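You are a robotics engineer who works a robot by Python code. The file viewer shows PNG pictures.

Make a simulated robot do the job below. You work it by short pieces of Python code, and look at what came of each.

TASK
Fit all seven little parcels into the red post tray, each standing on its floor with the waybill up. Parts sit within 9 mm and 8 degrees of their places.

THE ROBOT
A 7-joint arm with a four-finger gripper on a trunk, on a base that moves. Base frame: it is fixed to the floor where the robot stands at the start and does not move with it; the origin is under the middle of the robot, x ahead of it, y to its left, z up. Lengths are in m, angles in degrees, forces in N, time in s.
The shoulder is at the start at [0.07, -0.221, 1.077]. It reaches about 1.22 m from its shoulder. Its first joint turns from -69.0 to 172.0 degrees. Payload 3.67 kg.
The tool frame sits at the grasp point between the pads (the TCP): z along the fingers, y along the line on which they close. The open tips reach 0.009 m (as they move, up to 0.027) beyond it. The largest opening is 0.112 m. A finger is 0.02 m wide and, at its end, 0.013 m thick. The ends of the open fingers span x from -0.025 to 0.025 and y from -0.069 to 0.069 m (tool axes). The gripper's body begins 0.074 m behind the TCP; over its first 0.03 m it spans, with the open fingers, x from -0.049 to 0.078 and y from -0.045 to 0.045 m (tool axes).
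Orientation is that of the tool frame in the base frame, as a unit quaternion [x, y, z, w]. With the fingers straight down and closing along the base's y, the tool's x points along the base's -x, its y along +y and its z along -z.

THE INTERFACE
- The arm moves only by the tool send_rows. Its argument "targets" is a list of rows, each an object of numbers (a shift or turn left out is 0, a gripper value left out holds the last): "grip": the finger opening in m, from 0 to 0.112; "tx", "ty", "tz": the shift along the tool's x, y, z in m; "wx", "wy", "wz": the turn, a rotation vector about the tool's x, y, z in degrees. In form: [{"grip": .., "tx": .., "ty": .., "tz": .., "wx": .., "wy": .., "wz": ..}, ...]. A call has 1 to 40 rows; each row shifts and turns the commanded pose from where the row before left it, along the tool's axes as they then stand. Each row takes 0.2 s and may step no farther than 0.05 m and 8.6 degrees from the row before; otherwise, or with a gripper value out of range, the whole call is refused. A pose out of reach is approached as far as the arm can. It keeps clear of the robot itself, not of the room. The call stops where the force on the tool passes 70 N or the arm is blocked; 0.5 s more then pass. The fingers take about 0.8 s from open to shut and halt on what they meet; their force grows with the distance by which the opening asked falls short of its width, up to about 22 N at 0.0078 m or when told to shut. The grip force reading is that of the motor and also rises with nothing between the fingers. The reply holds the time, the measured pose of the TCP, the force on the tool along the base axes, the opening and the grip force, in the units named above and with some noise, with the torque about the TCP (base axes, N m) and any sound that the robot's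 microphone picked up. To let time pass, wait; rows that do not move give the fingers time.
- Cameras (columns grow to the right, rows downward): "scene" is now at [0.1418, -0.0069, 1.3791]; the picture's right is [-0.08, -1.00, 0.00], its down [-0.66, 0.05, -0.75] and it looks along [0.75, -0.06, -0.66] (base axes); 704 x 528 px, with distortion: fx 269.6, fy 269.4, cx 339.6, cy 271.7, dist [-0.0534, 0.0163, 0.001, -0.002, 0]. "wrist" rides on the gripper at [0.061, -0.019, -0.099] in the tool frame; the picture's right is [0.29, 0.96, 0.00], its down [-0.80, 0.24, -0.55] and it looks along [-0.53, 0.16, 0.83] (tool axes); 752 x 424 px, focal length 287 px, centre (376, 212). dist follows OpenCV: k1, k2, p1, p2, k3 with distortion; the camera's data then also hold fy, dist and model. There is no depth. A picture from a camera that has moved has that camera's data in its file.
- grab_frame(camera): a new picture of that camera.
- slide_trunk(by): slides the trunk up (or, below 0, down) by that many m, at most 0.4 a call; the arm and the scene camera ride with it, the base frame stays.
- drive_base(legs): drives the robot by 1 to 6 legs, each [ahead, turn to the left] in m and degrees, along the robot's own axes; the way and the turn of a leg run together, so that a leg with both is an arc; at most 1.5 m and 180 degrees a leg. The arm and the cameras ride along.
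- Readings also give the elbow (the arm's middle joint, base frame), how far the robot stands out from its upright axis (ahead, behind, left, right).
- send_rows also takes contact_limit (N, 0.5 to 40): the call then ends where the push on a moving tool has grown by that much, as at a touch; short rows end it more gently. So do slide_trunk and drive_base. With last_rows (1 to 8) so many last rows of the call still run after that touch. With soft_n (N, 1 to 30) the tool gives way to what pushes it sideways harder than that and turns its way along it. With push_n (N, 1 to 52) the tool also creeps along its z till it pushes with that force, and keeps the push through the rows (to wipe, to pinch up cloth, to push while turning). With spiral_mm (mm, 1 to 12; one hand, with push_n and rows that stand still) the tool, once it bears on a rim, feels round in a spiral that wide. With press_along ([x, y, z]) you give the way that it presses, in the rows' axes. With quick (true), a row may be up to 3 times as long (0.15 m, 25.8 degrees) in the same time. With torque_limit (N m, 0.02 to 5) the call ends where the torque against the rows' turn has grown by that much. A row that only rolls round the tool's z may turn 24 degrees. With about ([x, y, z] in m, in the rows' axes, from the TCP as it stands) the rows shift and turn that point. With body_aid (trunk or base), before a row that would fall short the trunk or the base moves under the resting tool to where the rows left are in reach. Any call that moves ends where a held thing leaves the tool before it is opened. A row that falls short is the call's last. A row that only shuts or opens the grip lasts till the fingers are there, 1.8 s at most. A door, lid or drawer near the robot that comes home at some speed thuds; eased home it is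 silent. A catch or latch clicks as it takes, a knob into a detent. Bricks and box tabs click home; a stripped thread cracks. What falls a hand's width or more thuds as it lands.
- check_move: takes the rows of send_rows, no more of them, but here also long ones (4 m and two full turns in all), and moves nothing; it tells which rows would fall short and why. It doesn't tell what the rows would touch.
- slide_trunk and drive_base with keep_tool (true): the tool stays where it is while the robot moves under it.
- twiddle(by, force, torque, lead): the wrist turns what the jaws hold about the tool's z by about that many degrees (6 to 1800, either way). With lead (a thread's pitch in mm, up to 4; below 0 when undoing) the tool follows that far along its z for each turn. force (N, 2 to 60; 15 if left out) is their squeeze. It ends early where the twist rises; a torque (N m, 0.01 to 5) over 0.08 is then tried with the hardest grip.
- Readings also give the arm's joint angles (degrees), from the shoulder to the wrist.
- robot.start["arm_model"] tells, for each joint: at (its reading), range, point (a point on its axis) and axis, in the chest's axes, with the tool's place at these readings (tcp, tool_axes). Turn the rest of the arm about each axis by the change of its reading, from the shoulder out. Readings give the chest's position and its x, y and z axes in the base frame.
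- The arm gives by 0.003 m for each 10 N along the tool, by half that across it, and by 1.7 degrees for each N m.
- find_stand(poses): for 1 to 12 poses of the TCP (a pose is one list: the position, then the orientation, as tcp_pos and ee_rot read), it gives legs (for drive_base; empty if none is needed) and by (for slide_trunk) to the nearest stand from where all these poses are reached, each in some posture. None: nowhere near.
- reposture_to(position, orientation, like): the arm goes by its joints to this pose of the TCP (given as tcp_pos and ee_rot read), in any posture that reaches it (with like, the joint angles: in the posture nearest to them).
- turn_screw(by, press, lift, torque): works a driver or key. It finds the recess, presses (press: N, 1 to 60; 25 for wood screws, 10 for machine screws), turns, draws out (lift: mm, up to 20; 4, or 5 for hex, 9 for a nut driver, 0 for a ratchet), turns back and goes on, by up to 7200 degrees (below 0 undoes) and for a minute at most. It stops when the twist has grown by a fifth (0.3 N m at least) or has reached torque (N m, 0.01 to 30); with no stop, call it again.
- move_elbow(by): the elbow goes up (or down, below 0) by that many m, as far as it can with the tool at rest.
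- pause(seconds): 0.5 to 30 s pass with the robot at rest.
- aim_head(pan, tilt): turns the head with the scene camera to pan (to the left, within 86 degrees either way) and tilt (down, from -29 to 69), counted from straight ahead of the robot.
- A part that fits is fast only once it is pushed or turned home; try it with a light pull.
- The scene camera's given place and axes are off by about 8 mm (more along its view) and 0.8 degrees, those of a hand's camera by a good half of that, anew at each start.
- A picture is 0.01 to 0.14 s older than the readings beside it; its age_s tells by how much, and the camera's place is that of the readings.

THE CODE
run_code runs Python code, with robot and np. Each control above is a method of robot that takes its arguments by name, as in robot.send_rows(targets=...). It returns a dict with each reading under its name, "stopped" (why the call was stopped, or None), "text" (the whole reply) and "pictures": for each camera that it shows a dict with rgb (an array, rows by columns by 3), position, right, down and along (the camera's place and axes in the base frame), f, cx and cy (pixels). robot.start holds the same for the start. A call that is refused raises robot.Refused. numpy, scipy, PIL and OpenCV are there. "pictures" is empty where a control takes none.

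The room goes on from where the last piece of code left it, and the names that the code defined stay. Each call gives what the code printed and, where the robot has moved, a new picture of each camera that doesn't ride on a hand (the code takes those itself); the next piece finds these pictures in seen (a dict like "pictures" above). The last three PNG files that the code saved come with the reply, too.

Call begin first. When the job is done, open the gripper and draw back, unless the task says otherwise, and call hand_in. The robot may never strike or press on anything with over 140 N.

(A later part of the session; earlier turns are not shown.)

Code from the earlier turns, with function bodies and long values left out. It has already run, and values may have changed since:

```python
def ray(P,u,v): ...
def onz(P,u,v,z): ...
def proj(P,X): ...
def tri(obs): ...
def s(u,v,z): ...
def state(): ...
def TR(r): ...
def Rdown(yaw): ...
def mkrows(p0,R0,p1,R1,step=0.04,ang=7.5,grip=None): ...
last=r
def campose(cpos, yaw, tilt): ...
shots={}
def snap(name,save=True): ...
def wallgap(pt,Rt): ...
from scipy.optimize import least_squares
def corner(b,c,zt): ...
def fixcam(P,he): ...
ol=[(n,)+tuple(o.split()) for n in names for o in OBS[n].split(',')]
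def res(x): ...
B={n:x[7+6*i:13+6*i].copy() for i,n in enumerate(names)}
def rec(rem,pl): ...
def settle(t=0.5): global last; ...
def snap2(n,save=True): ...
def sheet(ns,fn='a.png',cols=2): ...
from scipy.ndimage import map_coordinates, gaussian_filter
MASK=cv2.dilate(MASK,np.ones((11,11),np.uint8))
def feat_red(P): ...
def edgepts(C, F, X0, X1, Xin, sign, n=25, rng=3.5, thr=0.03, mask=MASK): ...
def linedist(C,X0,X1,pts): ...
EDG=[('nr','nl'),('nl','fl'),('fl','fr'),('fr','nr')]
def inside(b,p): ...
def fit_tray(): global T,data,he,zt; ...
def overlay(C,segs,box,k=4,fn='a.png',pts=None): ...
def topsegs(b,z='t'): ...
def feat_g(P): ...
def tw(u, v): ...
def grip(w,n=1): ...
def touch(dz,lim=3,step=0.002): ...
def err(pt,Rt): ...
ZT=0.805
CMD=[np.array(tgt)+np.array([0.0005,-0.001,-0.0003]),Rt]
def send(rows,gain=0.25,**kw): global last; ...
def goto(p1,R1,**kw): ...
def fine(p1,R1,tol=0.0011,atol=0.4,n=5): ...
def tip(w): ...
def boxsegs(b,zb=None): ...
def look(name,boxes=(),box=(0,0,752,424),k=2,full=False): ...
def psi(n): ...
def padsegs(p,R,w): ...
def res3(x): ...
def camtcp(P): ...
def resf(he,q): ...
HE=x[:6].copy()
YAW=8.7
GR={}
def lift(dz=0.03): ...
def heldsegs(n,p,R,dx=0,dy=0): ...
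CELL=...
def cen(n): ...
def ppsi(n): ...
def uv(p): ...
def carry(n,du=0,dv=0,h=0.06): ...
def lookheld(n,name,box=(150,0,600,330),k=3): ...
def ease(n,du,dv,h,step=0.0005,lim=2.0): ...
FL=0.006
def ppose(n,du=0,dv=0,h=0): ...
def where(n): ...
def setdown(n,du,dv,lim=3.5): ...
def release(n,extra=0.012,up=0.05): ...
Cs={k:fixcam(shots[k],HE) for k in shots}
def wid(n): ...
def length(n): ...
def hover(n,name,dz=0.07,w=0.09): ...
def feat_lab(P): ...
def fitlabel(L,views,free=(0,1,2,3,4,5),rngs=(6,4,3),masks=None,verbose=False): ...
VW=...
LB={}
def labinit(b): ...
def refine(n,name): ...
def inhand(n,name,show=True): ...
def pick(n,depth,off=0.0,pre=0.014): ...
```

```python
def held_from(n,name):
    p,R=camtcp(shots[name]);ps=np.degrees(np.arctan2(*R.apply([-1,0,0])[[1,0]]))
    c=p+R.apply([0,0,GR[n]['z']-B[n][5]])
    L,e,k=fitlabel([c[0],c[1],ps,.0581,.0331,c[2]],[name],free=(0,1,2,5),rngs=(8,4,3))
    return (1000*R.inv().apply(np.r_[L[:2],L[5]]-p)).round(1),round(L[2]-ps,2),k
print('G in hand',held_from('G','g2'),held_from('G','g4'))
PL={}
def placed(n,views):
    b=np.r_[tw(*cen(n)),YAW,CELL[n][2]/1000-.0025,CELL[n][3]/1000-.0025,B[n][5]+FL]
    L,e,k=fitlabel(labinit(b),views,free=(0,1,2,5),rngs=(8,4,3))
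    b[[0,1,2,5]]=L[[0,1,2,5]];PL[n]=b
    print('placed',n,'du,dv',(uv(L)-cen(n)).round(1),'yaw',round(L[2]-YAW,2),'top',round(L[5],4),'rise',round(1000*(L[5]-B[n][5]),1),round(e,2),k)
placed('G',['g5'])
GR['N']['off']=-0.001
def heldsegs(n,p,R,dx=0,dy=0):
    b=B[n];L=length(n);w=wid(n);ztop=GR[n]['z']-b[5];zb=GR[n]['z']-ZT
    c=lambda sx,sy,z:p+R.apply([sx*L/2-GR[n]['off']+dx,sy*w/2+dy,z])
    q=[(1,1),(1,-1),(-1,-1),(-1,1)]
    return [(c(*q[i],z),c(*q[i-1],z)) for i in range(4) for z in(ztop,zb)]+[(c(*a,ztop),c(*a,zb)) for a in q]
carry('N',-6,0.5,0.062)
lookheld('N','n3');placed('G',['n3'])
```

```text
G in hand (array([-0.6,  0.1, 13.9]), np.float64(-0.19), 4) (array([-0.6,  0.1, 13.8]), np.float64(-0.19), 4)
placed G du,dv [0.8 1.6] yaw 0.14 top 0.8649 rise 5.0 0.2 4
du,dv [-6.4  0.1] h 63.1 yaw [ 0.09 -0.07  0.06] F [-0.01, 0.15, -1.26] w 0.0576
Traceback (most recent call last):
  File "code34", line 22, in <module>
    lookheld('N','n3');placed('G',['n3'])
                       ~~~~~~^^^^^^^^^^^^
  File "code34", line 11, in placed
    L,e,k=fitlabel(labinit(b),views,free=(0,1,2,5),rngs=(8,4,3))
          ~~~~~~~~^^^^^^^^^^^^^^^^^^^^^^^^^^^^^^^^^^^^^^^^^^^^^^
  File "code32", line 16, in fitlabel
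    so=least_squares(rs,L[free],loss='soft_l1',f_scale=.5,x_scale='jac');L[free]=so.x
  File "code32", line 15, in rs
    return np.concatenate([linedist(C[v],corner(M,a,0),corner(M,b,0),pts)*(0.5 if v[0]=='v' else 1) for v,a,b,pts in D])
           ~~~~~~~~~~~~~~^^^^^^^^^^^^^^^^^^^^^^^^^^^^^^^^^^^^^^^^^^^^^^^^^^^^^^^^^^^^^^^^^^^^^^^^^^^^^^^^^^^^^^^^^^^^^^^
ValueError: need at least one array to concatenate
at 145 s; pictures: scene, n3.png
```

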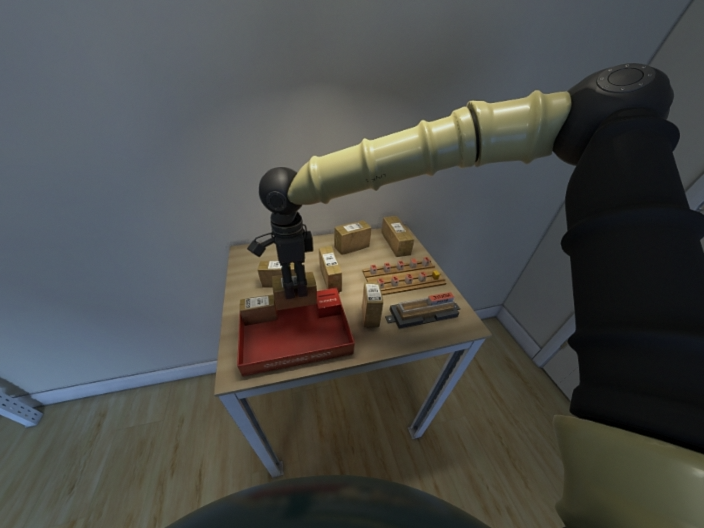

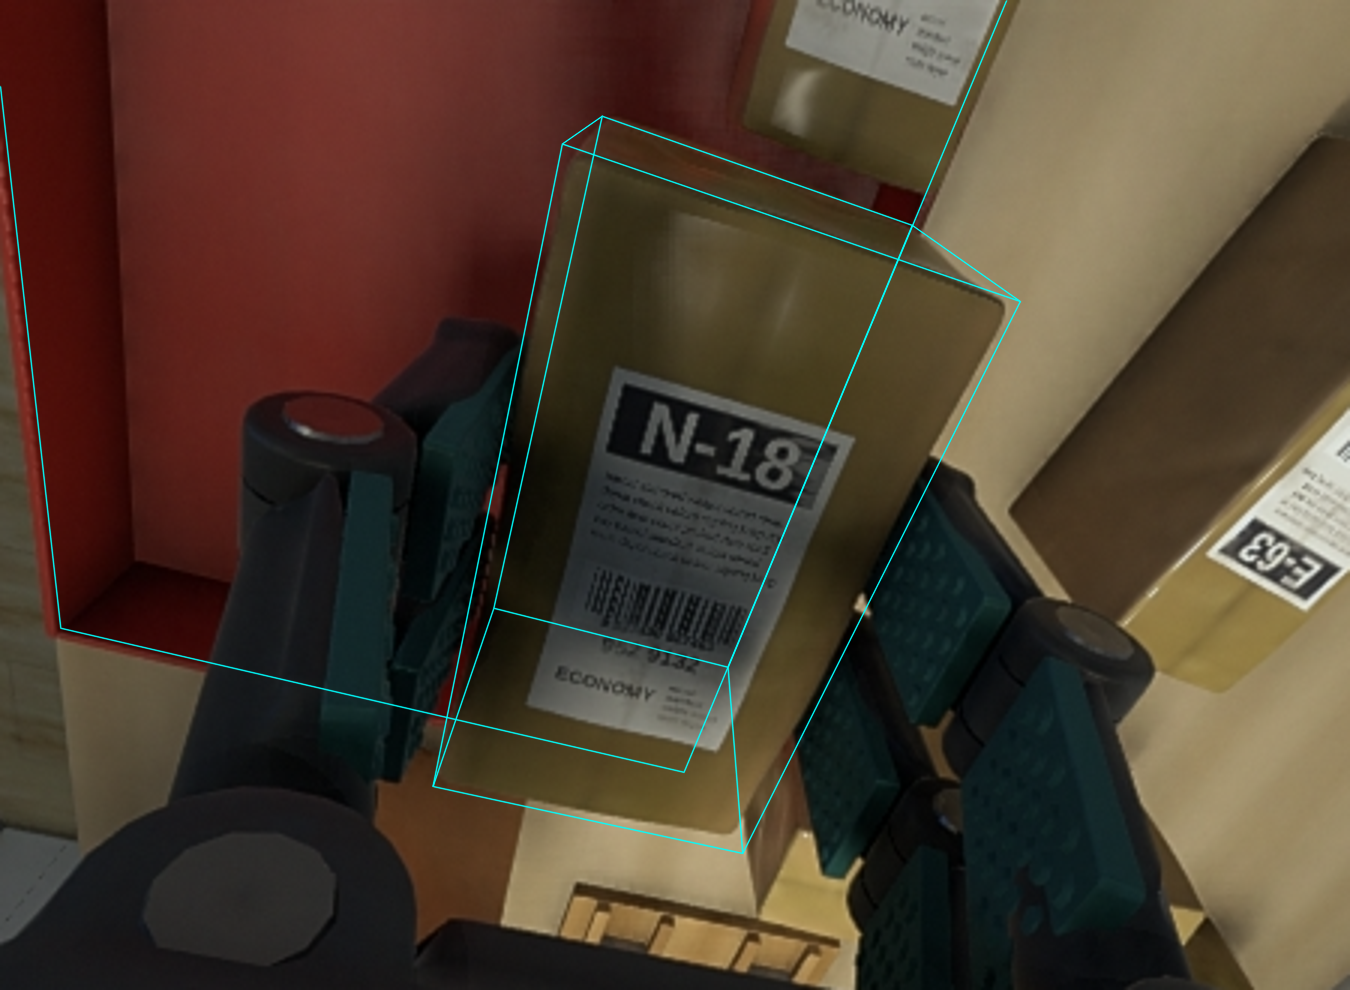

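```python
st=ease('N',-6,1.0,0.003,step=0.003,lim=3.5)
if not st:
    ease('N',-2,1.0,0.003,step=0.001,lim=3)
    ease('N',3.5,1.0,0.003,lim=2.8)
    ease('N',0,0.5,0.003,step=0.001,lim=3.5)
    ease('N',0,-4.5,0.003,lim=2.8)
lookheld('N','n4');
```

```text
[-1.3, -0.3, -0.7] du,dv [-6.3  1. ] h 2.3 yaw [ 0.09 -0.07  0.06] F [-0.09, -0.13, -0.92] w 0.0576
[-0.7, -0.9, -2.0] du,dv [-2.5 -0.9] h 2.5 yaw [ 0.09 -0.07  0.06] F [-0.29, 0.58, -1.52] w 0.0576
STOPPED stopped in row 10: the force on the tool changed by as much as was asked; the commanded pose now lies on the row's line, as far along as the tool got
[-1.0, 0.4, -0.6] du,dv [0.7 0.1] h 2.7 yaw [0.   0.   0.06] F [-1.23, 0.55, -1.58] w 0.0576
[0.4, -0.2, -1.3] du,dv [-0.4 -1.2] h 3.9 yaw [-0.09  0.07 -0.42] F [0.25, -0.47, -1.18] w 0.0576
STOPPED stopped in row 4: the force on the tool changed by as much as was asked; the commanded pose now lies on the row's line, as far along as the tool got
[-0.4, 1.2, -1.4] du,dv [ 0.3 -0.9] h 2.6 yaw [ 0.    0.   -0.26] F [-0.25, 1.78, -0.94] w 0.0576
at 158 s; pictures: scene, n4.png
```

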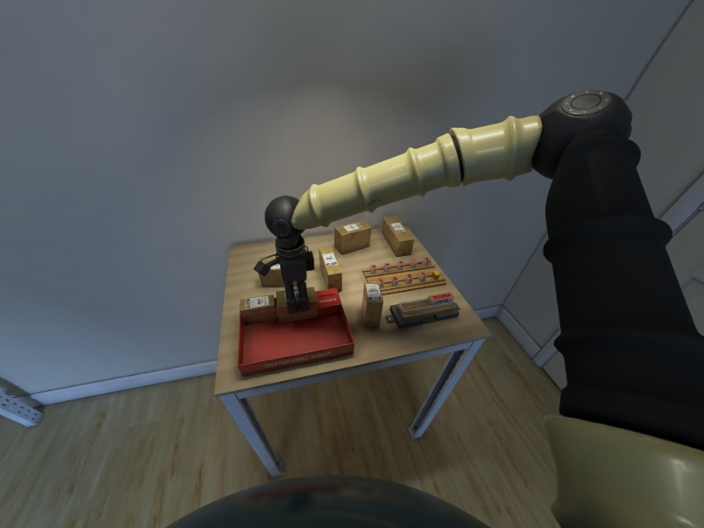

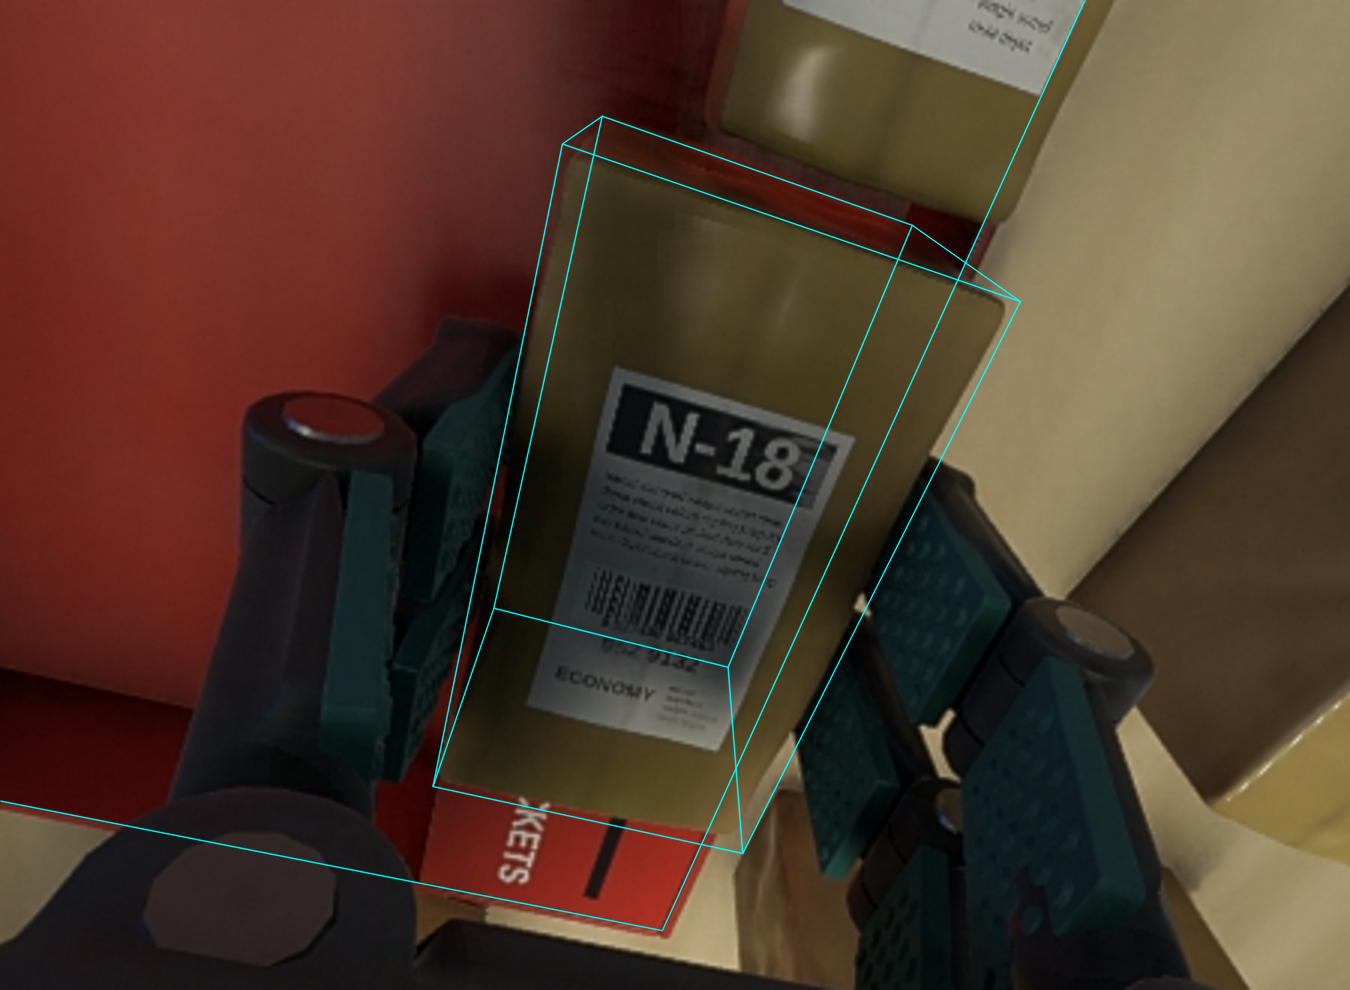

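```python
ease('N',1.3,-0.5,0.002,lim=2.8)
setdown('N',1.0,-0.6)
release('N')
snap2('n5',False);placed('N',['n5'])
hover('E','e1',w=0.075);refine('E','e1')
```

```text
STOPPED stopped in row 3: the force on the tool changed by as much as was asked; the commanded pose now lies on the row's line, as far along as the tool got
[-0.1, -0.4, -0.9] du,dv [ 1.  -1.3] h 2.9 yaw [-0.02  0.32 -0.1 ] F [-0.8, -0.57, -1.25] w 0.0576
STOPPED stopped in row 5: the force on the tool changed by as much as was asked; the commanded pose now lies on the row's line, as far along as the tool got
down du,dv [ 0.6 -1. ] h -0.2 yaw [-0.32 -0.02 -0.1 ] F [-0.37, 0.43, 0.58] w 0.0576
open du,dv [ 1.6 -0.6] h -0.1 yaw [-0.32 -0.02 -0.1 ] F [0.29, 0.15, -0.16] w 0.0691
placed N du,dv [ 0.5 -0.2] yaw 0.38 top 0.8705 rise 6.3 0.08 4
[115.7, 12.8, 65.0, 88.2, 116.7, 73.7, -21.1]
refine E [-1.  -1.2 -1.7] 0.01 0.25 4
at 170 s; pictures: scene, e1.png
```

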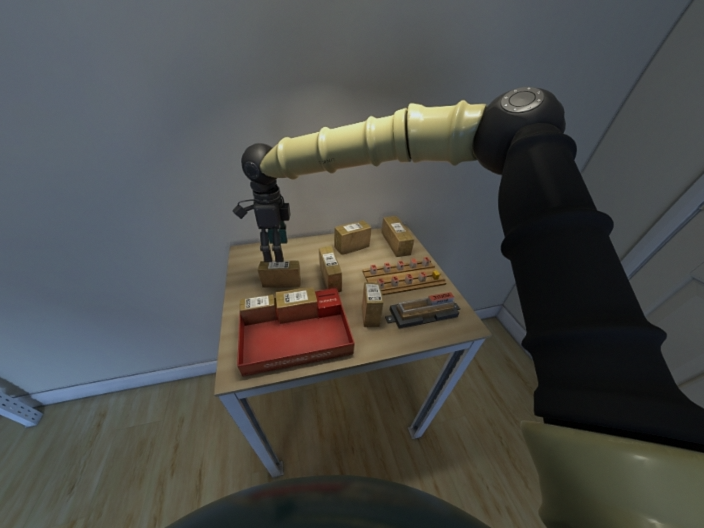

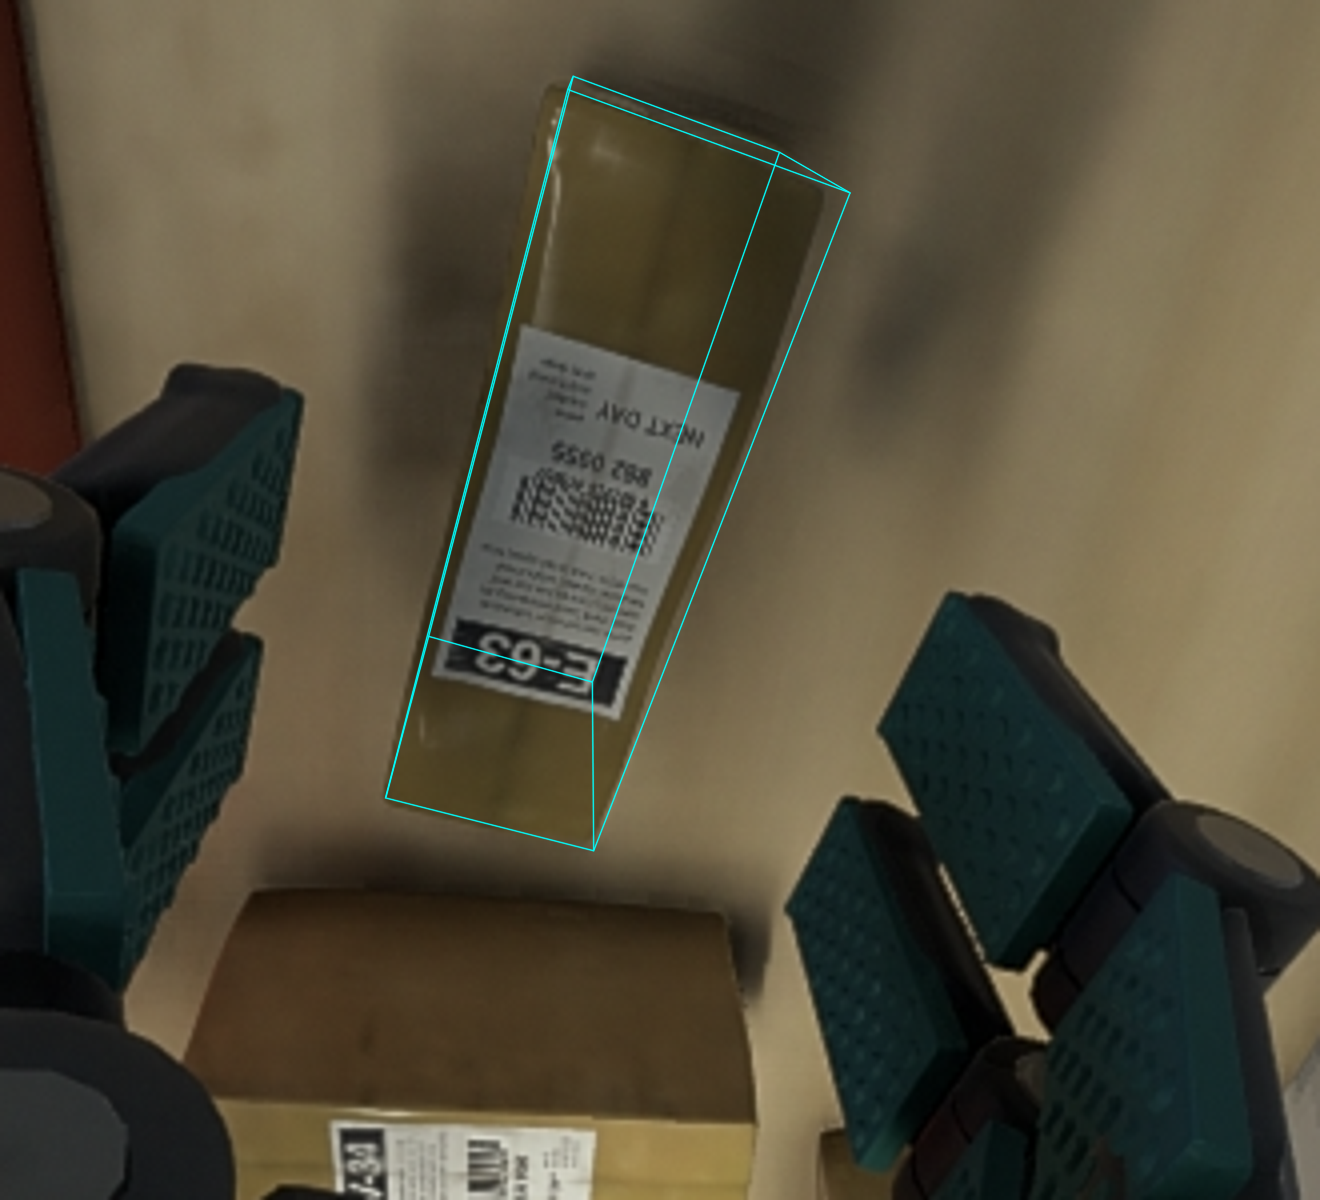

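```python
if pick('E',0.022):
    lift(); d=inhand('E','e2'); GR['E']['off']=-d[0]
    carry('E',0,5,0.048)
    print(last['joint angles']); inhand('E','e3',False); lookheld('E','e3');
```

```text
at (array([-0.5,  1. ,  0.2]), array([-0.  , -0.16,  0.32])) [0.6, 0.3, 0.3]
grip 0.0422 21.8 [0.67, -0.01, 1.16] (array([-0. ,  0.1, -0.3]), array([ 0.08, -0.08, -0.33]))
lifted 0.0422 21.8 [-0.3, -0.17, -1.19] [-0.01, 0.01, 0.01]
in hand E [ 0.2 -0.1  2.9] yaw -1.21 depth 22.2 0.39 4
du,dv [0.3 4.7] h 47.6 yaw [ 0.24 -0.1   0.13] F [-0.05, 0.22, -1.26] w 0.0422
[113.4, 37.8, 74.1, 126.1, 104.4, 78.4, -104.6]
in hand E [ 0.3 -0.1  2.8] yaw -1.24 depth 22.4 0.32 4
at 186 s; pictures: scene, e2.png, e3.png
```

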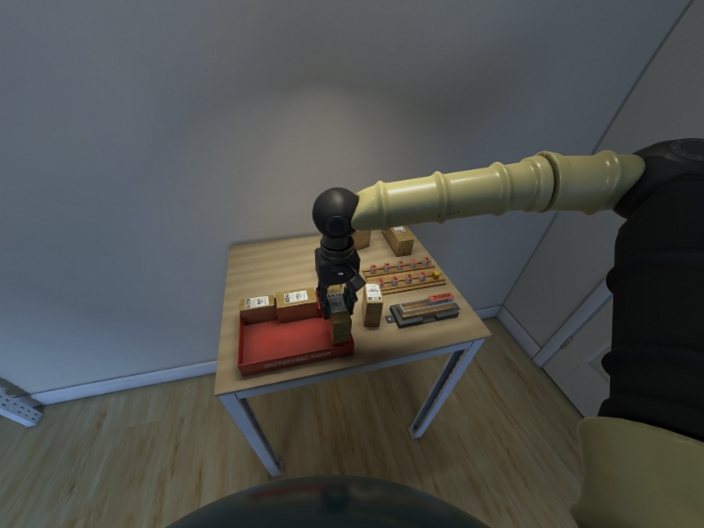

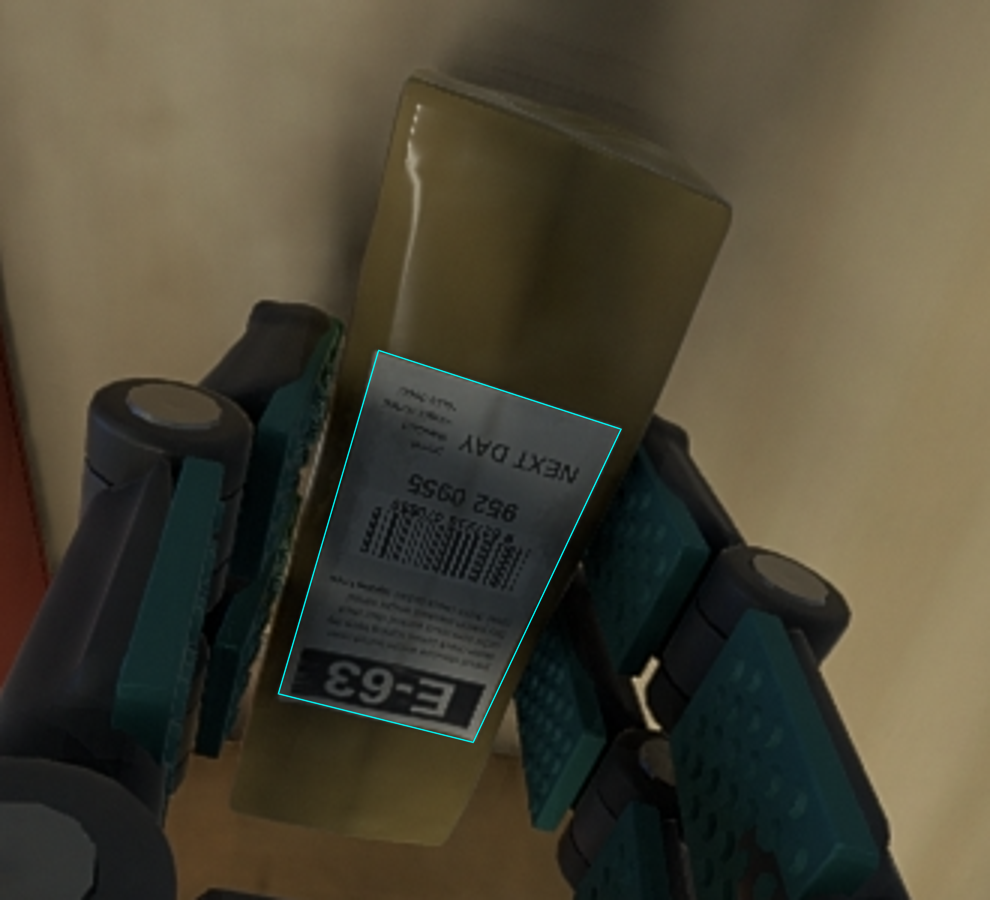

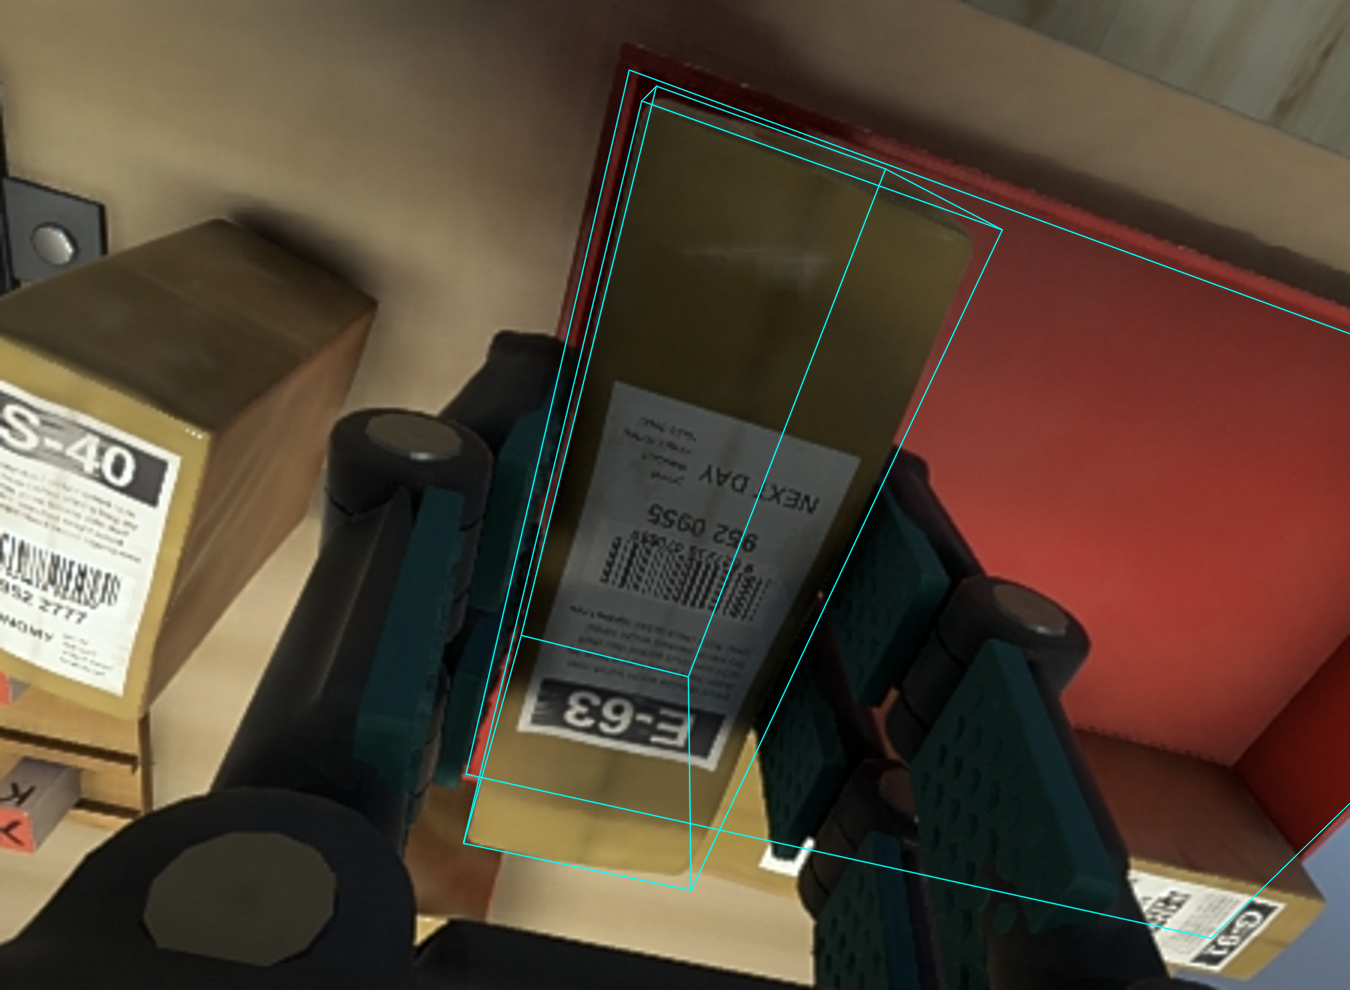

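```python
st=ease('E',0,5,0.030,step=0.0015,lim=3)
print(last['ft_torque'])
if not st: st=ease('E',0,5,0.003,step=0.003,lim=4)
lookheld('E','e4');
```

```text
[-0.2, -0.9, -1.0] du,dv [-0.6  5.4] h 30.1 yaw [ 0.24 -0.1   0.13] F [-0.24, -0.04, -1.25] w 0.0422
[-0.01, -0.03, -0.03]
[0.3, -0.4, -1.1] du,dv [-0.5  4.5] h 3.0 yaw [ 0.24 -0.1   0.13] F [0.32, -0.07, -0.8] w 0.0422
at 193 s; pictures: scene, e4.png
```

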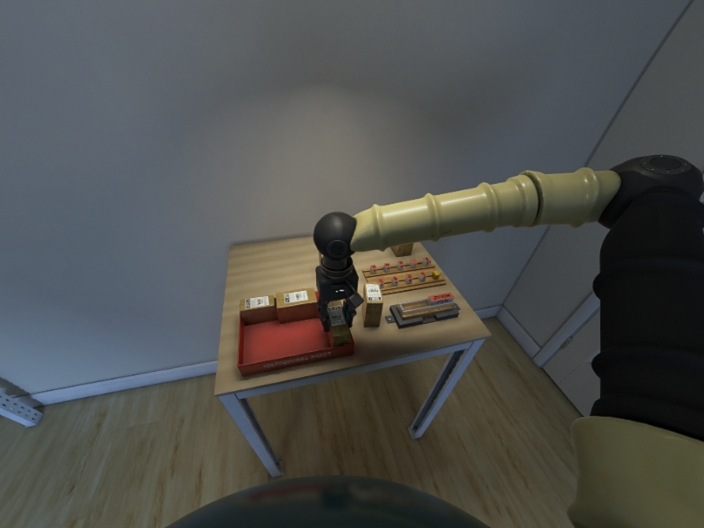

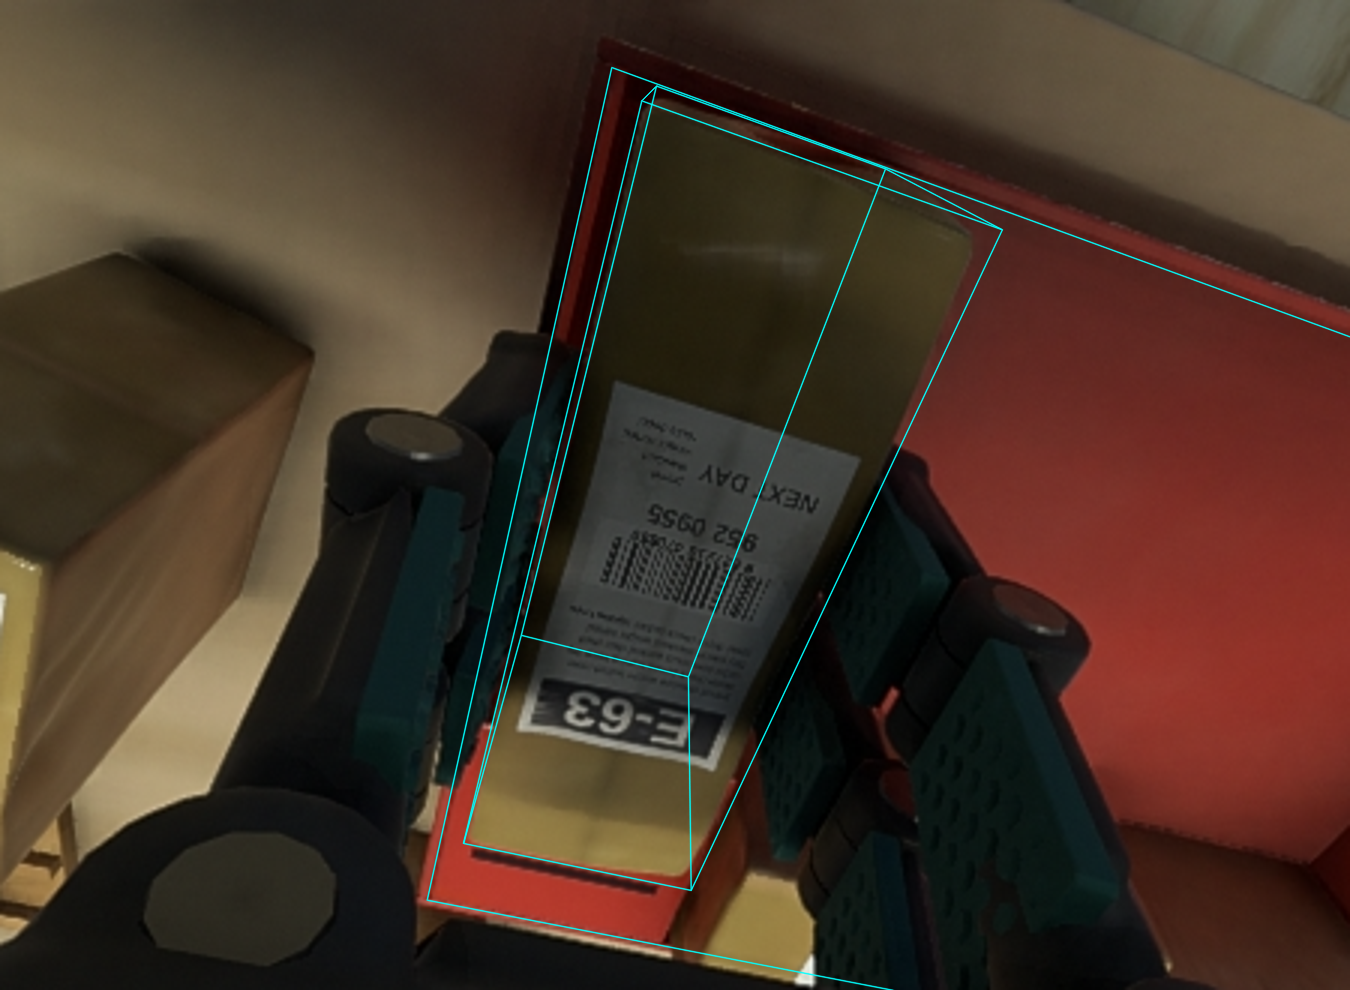

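```python
ease('E',0,1.5,0.003,step=0.001,lim=3)
ease('E',0,-3.5,0.003,lim=2.8)
setdown('E',0,-1.0)
release('E')
snap2('e5',False);placed('E',['e5'])
hover('V','u1',w=0.075);refine('V','u1')
```

```text
[0.0, -0.4, -1.1] du,dv [-0.8  1.3] h 3.2 yaw [ 0.24 -0.1   0.13] F [-0.02, -0.22, -0.76] w 0.0422
STOPPED stopped in row 8: the force on the tool changed by as much as was asked; the commanded pose now lies on the row's line, as far along as the tool got
[-1.0, 2.1, -0.9] du,dv [-1.  -1.6] h 3.8 yaw [0.34 0.03 0.13] F [-0.42, 1.72, -0.4] w 0.0422
STOPPED stopped in row 6: the force on the tool changed by as much as was asked; the commanded pose now lies on the row's line, as far along as the tool got
down du,dv [ 1.7 -0.6] h -0.6 yaw [-0.12  0.11  0.02] F [-0.16, 0.81, -1.83] w 0.0422
open du,dv [ 1.6 -0.8] h -1.1 yaw [-0.12  0.11  0.02] F [-0.11, -0.22, -0.11] w 0.0538
placed E du,dv [ 0.4 -1.6] yaw -1.15 top 0.8779 rise 6.1 0.23 4
[109.7, 29.6, 73.7, 95.3, 106.3, 82.6, -128.1]
refine V [ 0.2  0.5 -1. ] -0.27 0.25 4
at 208 s; pictures: scene, u1.png
```

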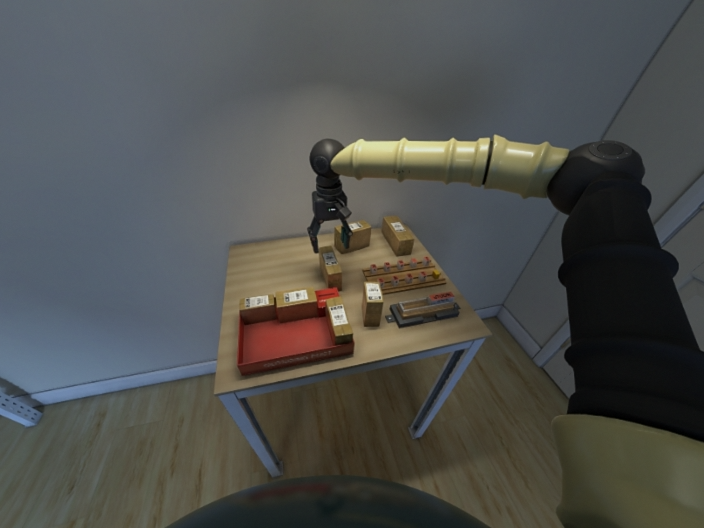

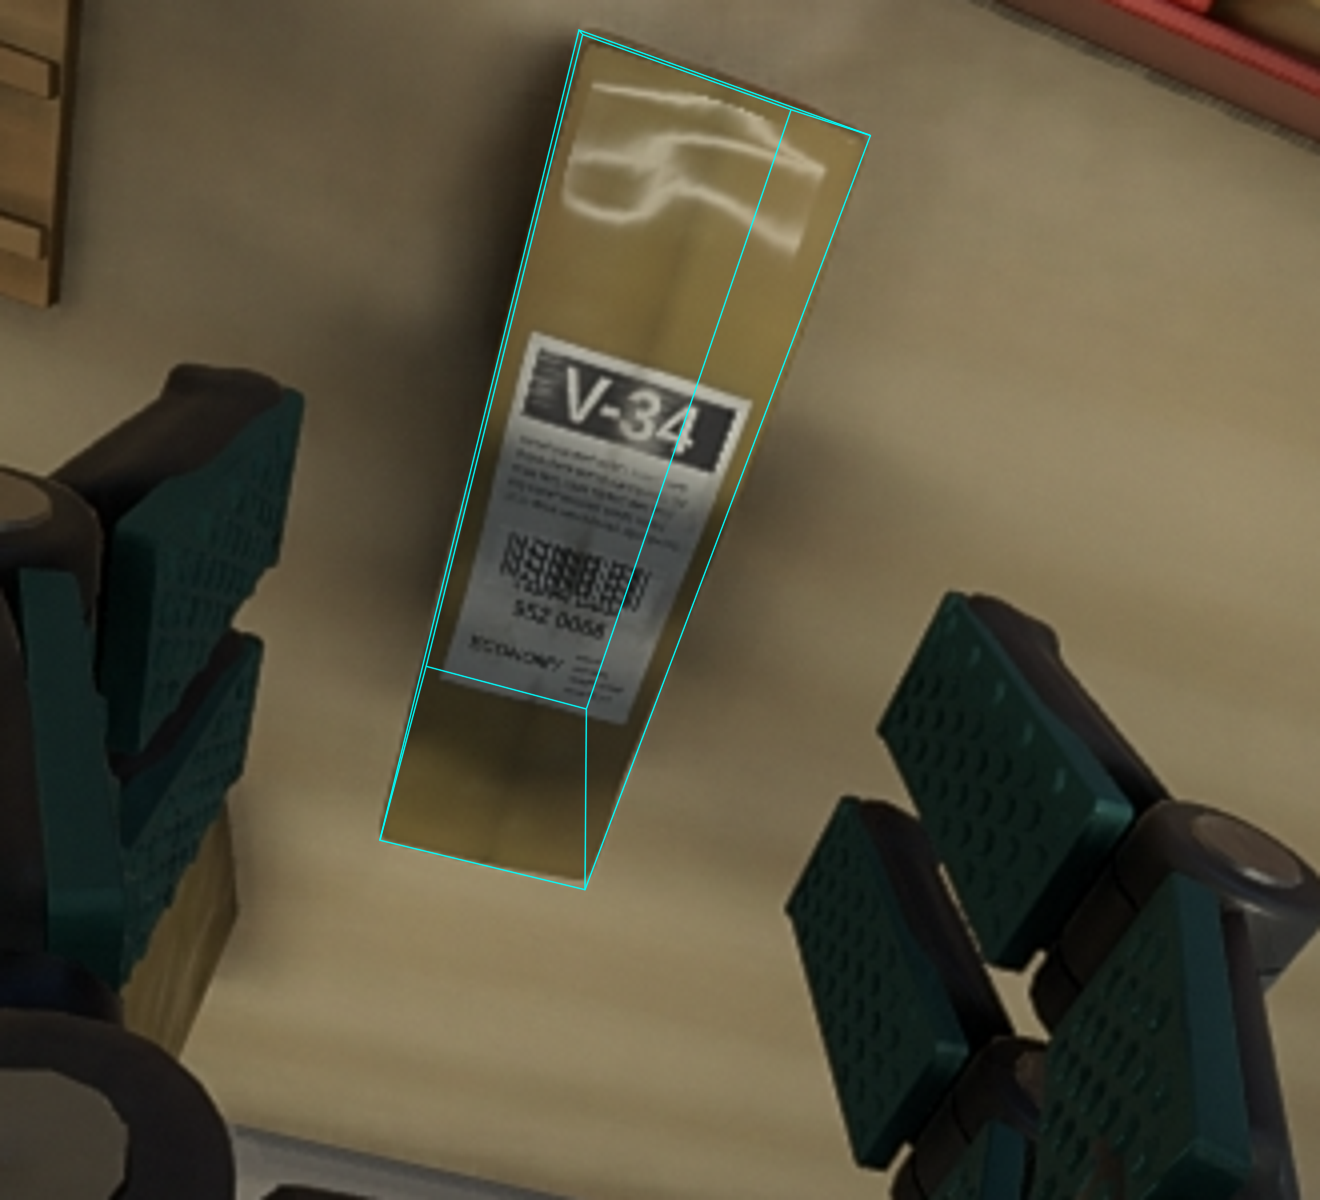

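```python
if pick('V',0.024):
    lift(); d=inhand('V','u2'); GR['V']['off']=-d[0]
    carry('V',1,-5,0.064)
    print(last['joint angles']); inhand('V','u3',False); lookheld('V','u3');
```

```text
at (array([ 0. , -0. , -0.2]), array([-0.1 , -0.12, -0.14])) [0.3, 0.8, 0.3]
grip 0.0423 21.4 [-0.42, 0.41, -0.1] (array([-1.1, -0.4, -1. ]), array([-0.1 , -0.12, -0.14]))
lifted 0.0423 21.8 [-0.13, -0.12, -1.18] [0.01, 0.0, -0.01]
in hand V [-0.5 -0.2  1.5] yaw -0.12 depth 23.6 0.41 4
du,dv [ 0.7 -6.1] h 63.0 yaw [ 0.    0.   -0.21] F [0.28, -0.04, -1.45] w 0.0423
[113.8, 14.4, 77.8, 115.0, 108.9, 75.4, -92.9]
in hand V [-0.5 -0.2  1.5] yaw -0.2 depth 23.6 0.39 4
at 222 s; pictures: scene, u2.png, u3.png
```

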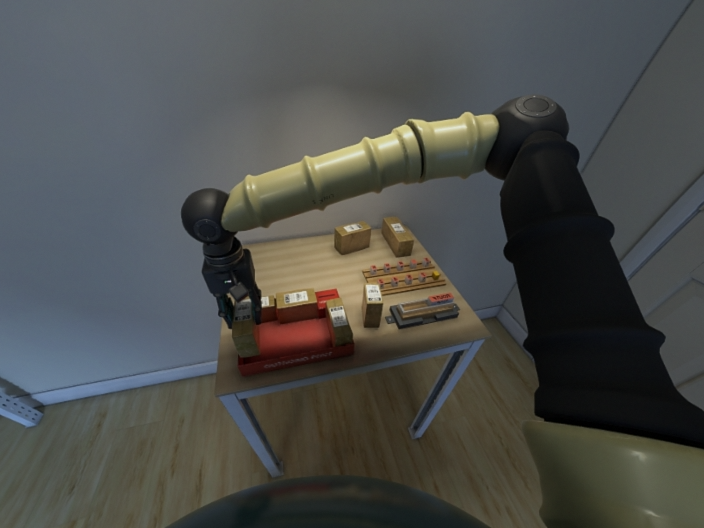

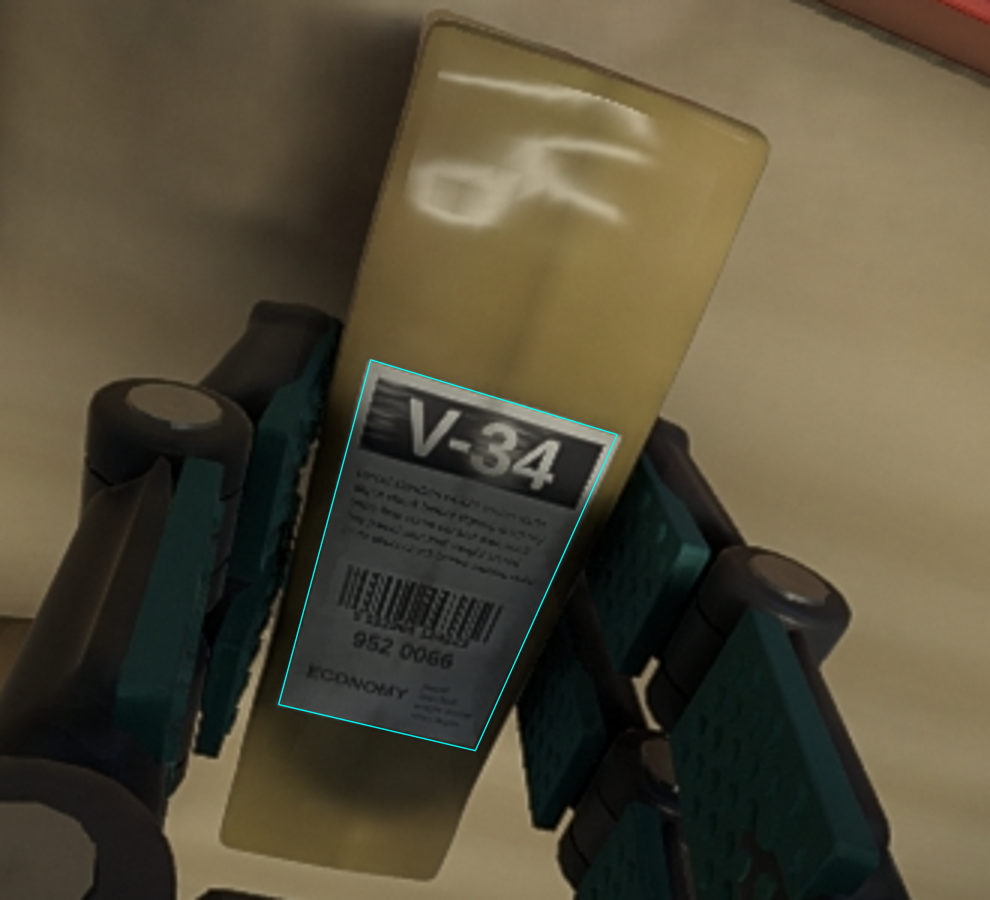

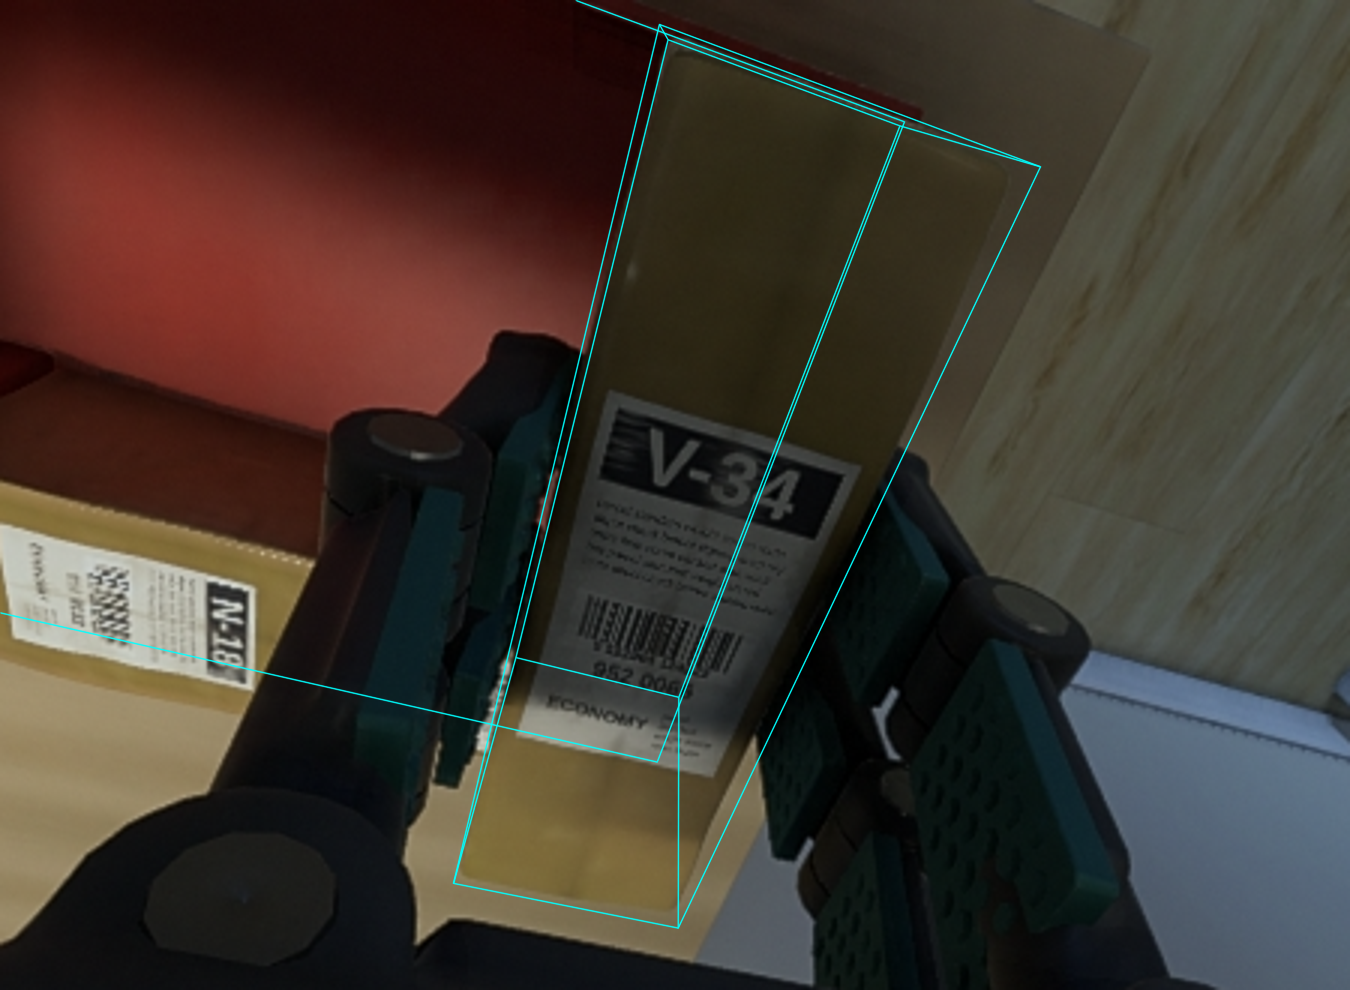

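```python
st=ease('V',1,-5,0.030,step=0.002,lim=3)
if not st: st=ease('V',1,-5,0.003,step=0.003,lim=4)
if not st:
    ease('V',0.3,-1.5,0.003,step=0.001,lim=3)
    ease('V',0.3,3.5,0.003,lim=2.8)
    setdown('V',0.3,1.1)
    p,_=TR(last)
    if p[2]-GR['V']['z']-FL<0.002:
        release('V');snap2('u5',False);placed('V',['u5'])
        hover('W','w1',w=0.085);refine('W','w1')
```

```text
[-0.1, -0.1, -1.2] du,dv [ 0.2 -4. ] h 30.3 yaw [ 0.    0.   -0.21] F [0.2, -0.32, -1.69] w 0.0423
[-1.1, -0.6, -1.2] du,dv [ 1.9 -4. ] h 2.4 yaw [ 0.    0.   -0.21] F [0.27, 0.23, -1.47] w 0.0423
[-0.2, -0.7, -1.0] du,dv [-0.2 -3.1] h 0.9 yaw [ 0.    0.   -0.21] F [0.2, -0.04, -1.45] w 0.0423
STOPPED stopped in row 11: the force on the tool changed by as much as was asked; the commanded pose now lies on the row's line, as far along as the tool got
[0.3, -0.4, -0.9] du,dv [0.2 1.6] h 3.2 yaw [-0.34 -0.03  0.02] F [-0.28, -0.13, -1.1] w 0.0423
STOPPED stopped in row 5: the force on the tool changed by as much as was asked; the commanded pose now lies on the row's line, as far along as the tool got
down du,dv [1.2 1.5] h 1.1 yaw [-0.11 -0.01  0.13] F [-0.63, -1.27, 0.2] w 0.0423
open du,dv [0.6 2.3] h 0.9 yaw [0.46 0.03 0.13] F [0.05, 0.64, -0.37] w 0.054
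placed V du,dv [0.5 1.5] yaw -0.26 top 0.8812 rise 5.3 0.25 4
[105.1, 34.5, 71.2, 64.8, 105.4, 86.5, -160.1]
refine W [ 0.4  1.1 -1.1] 0.1 0.12 4
at 246 s; pictures: scene, w1.png
```

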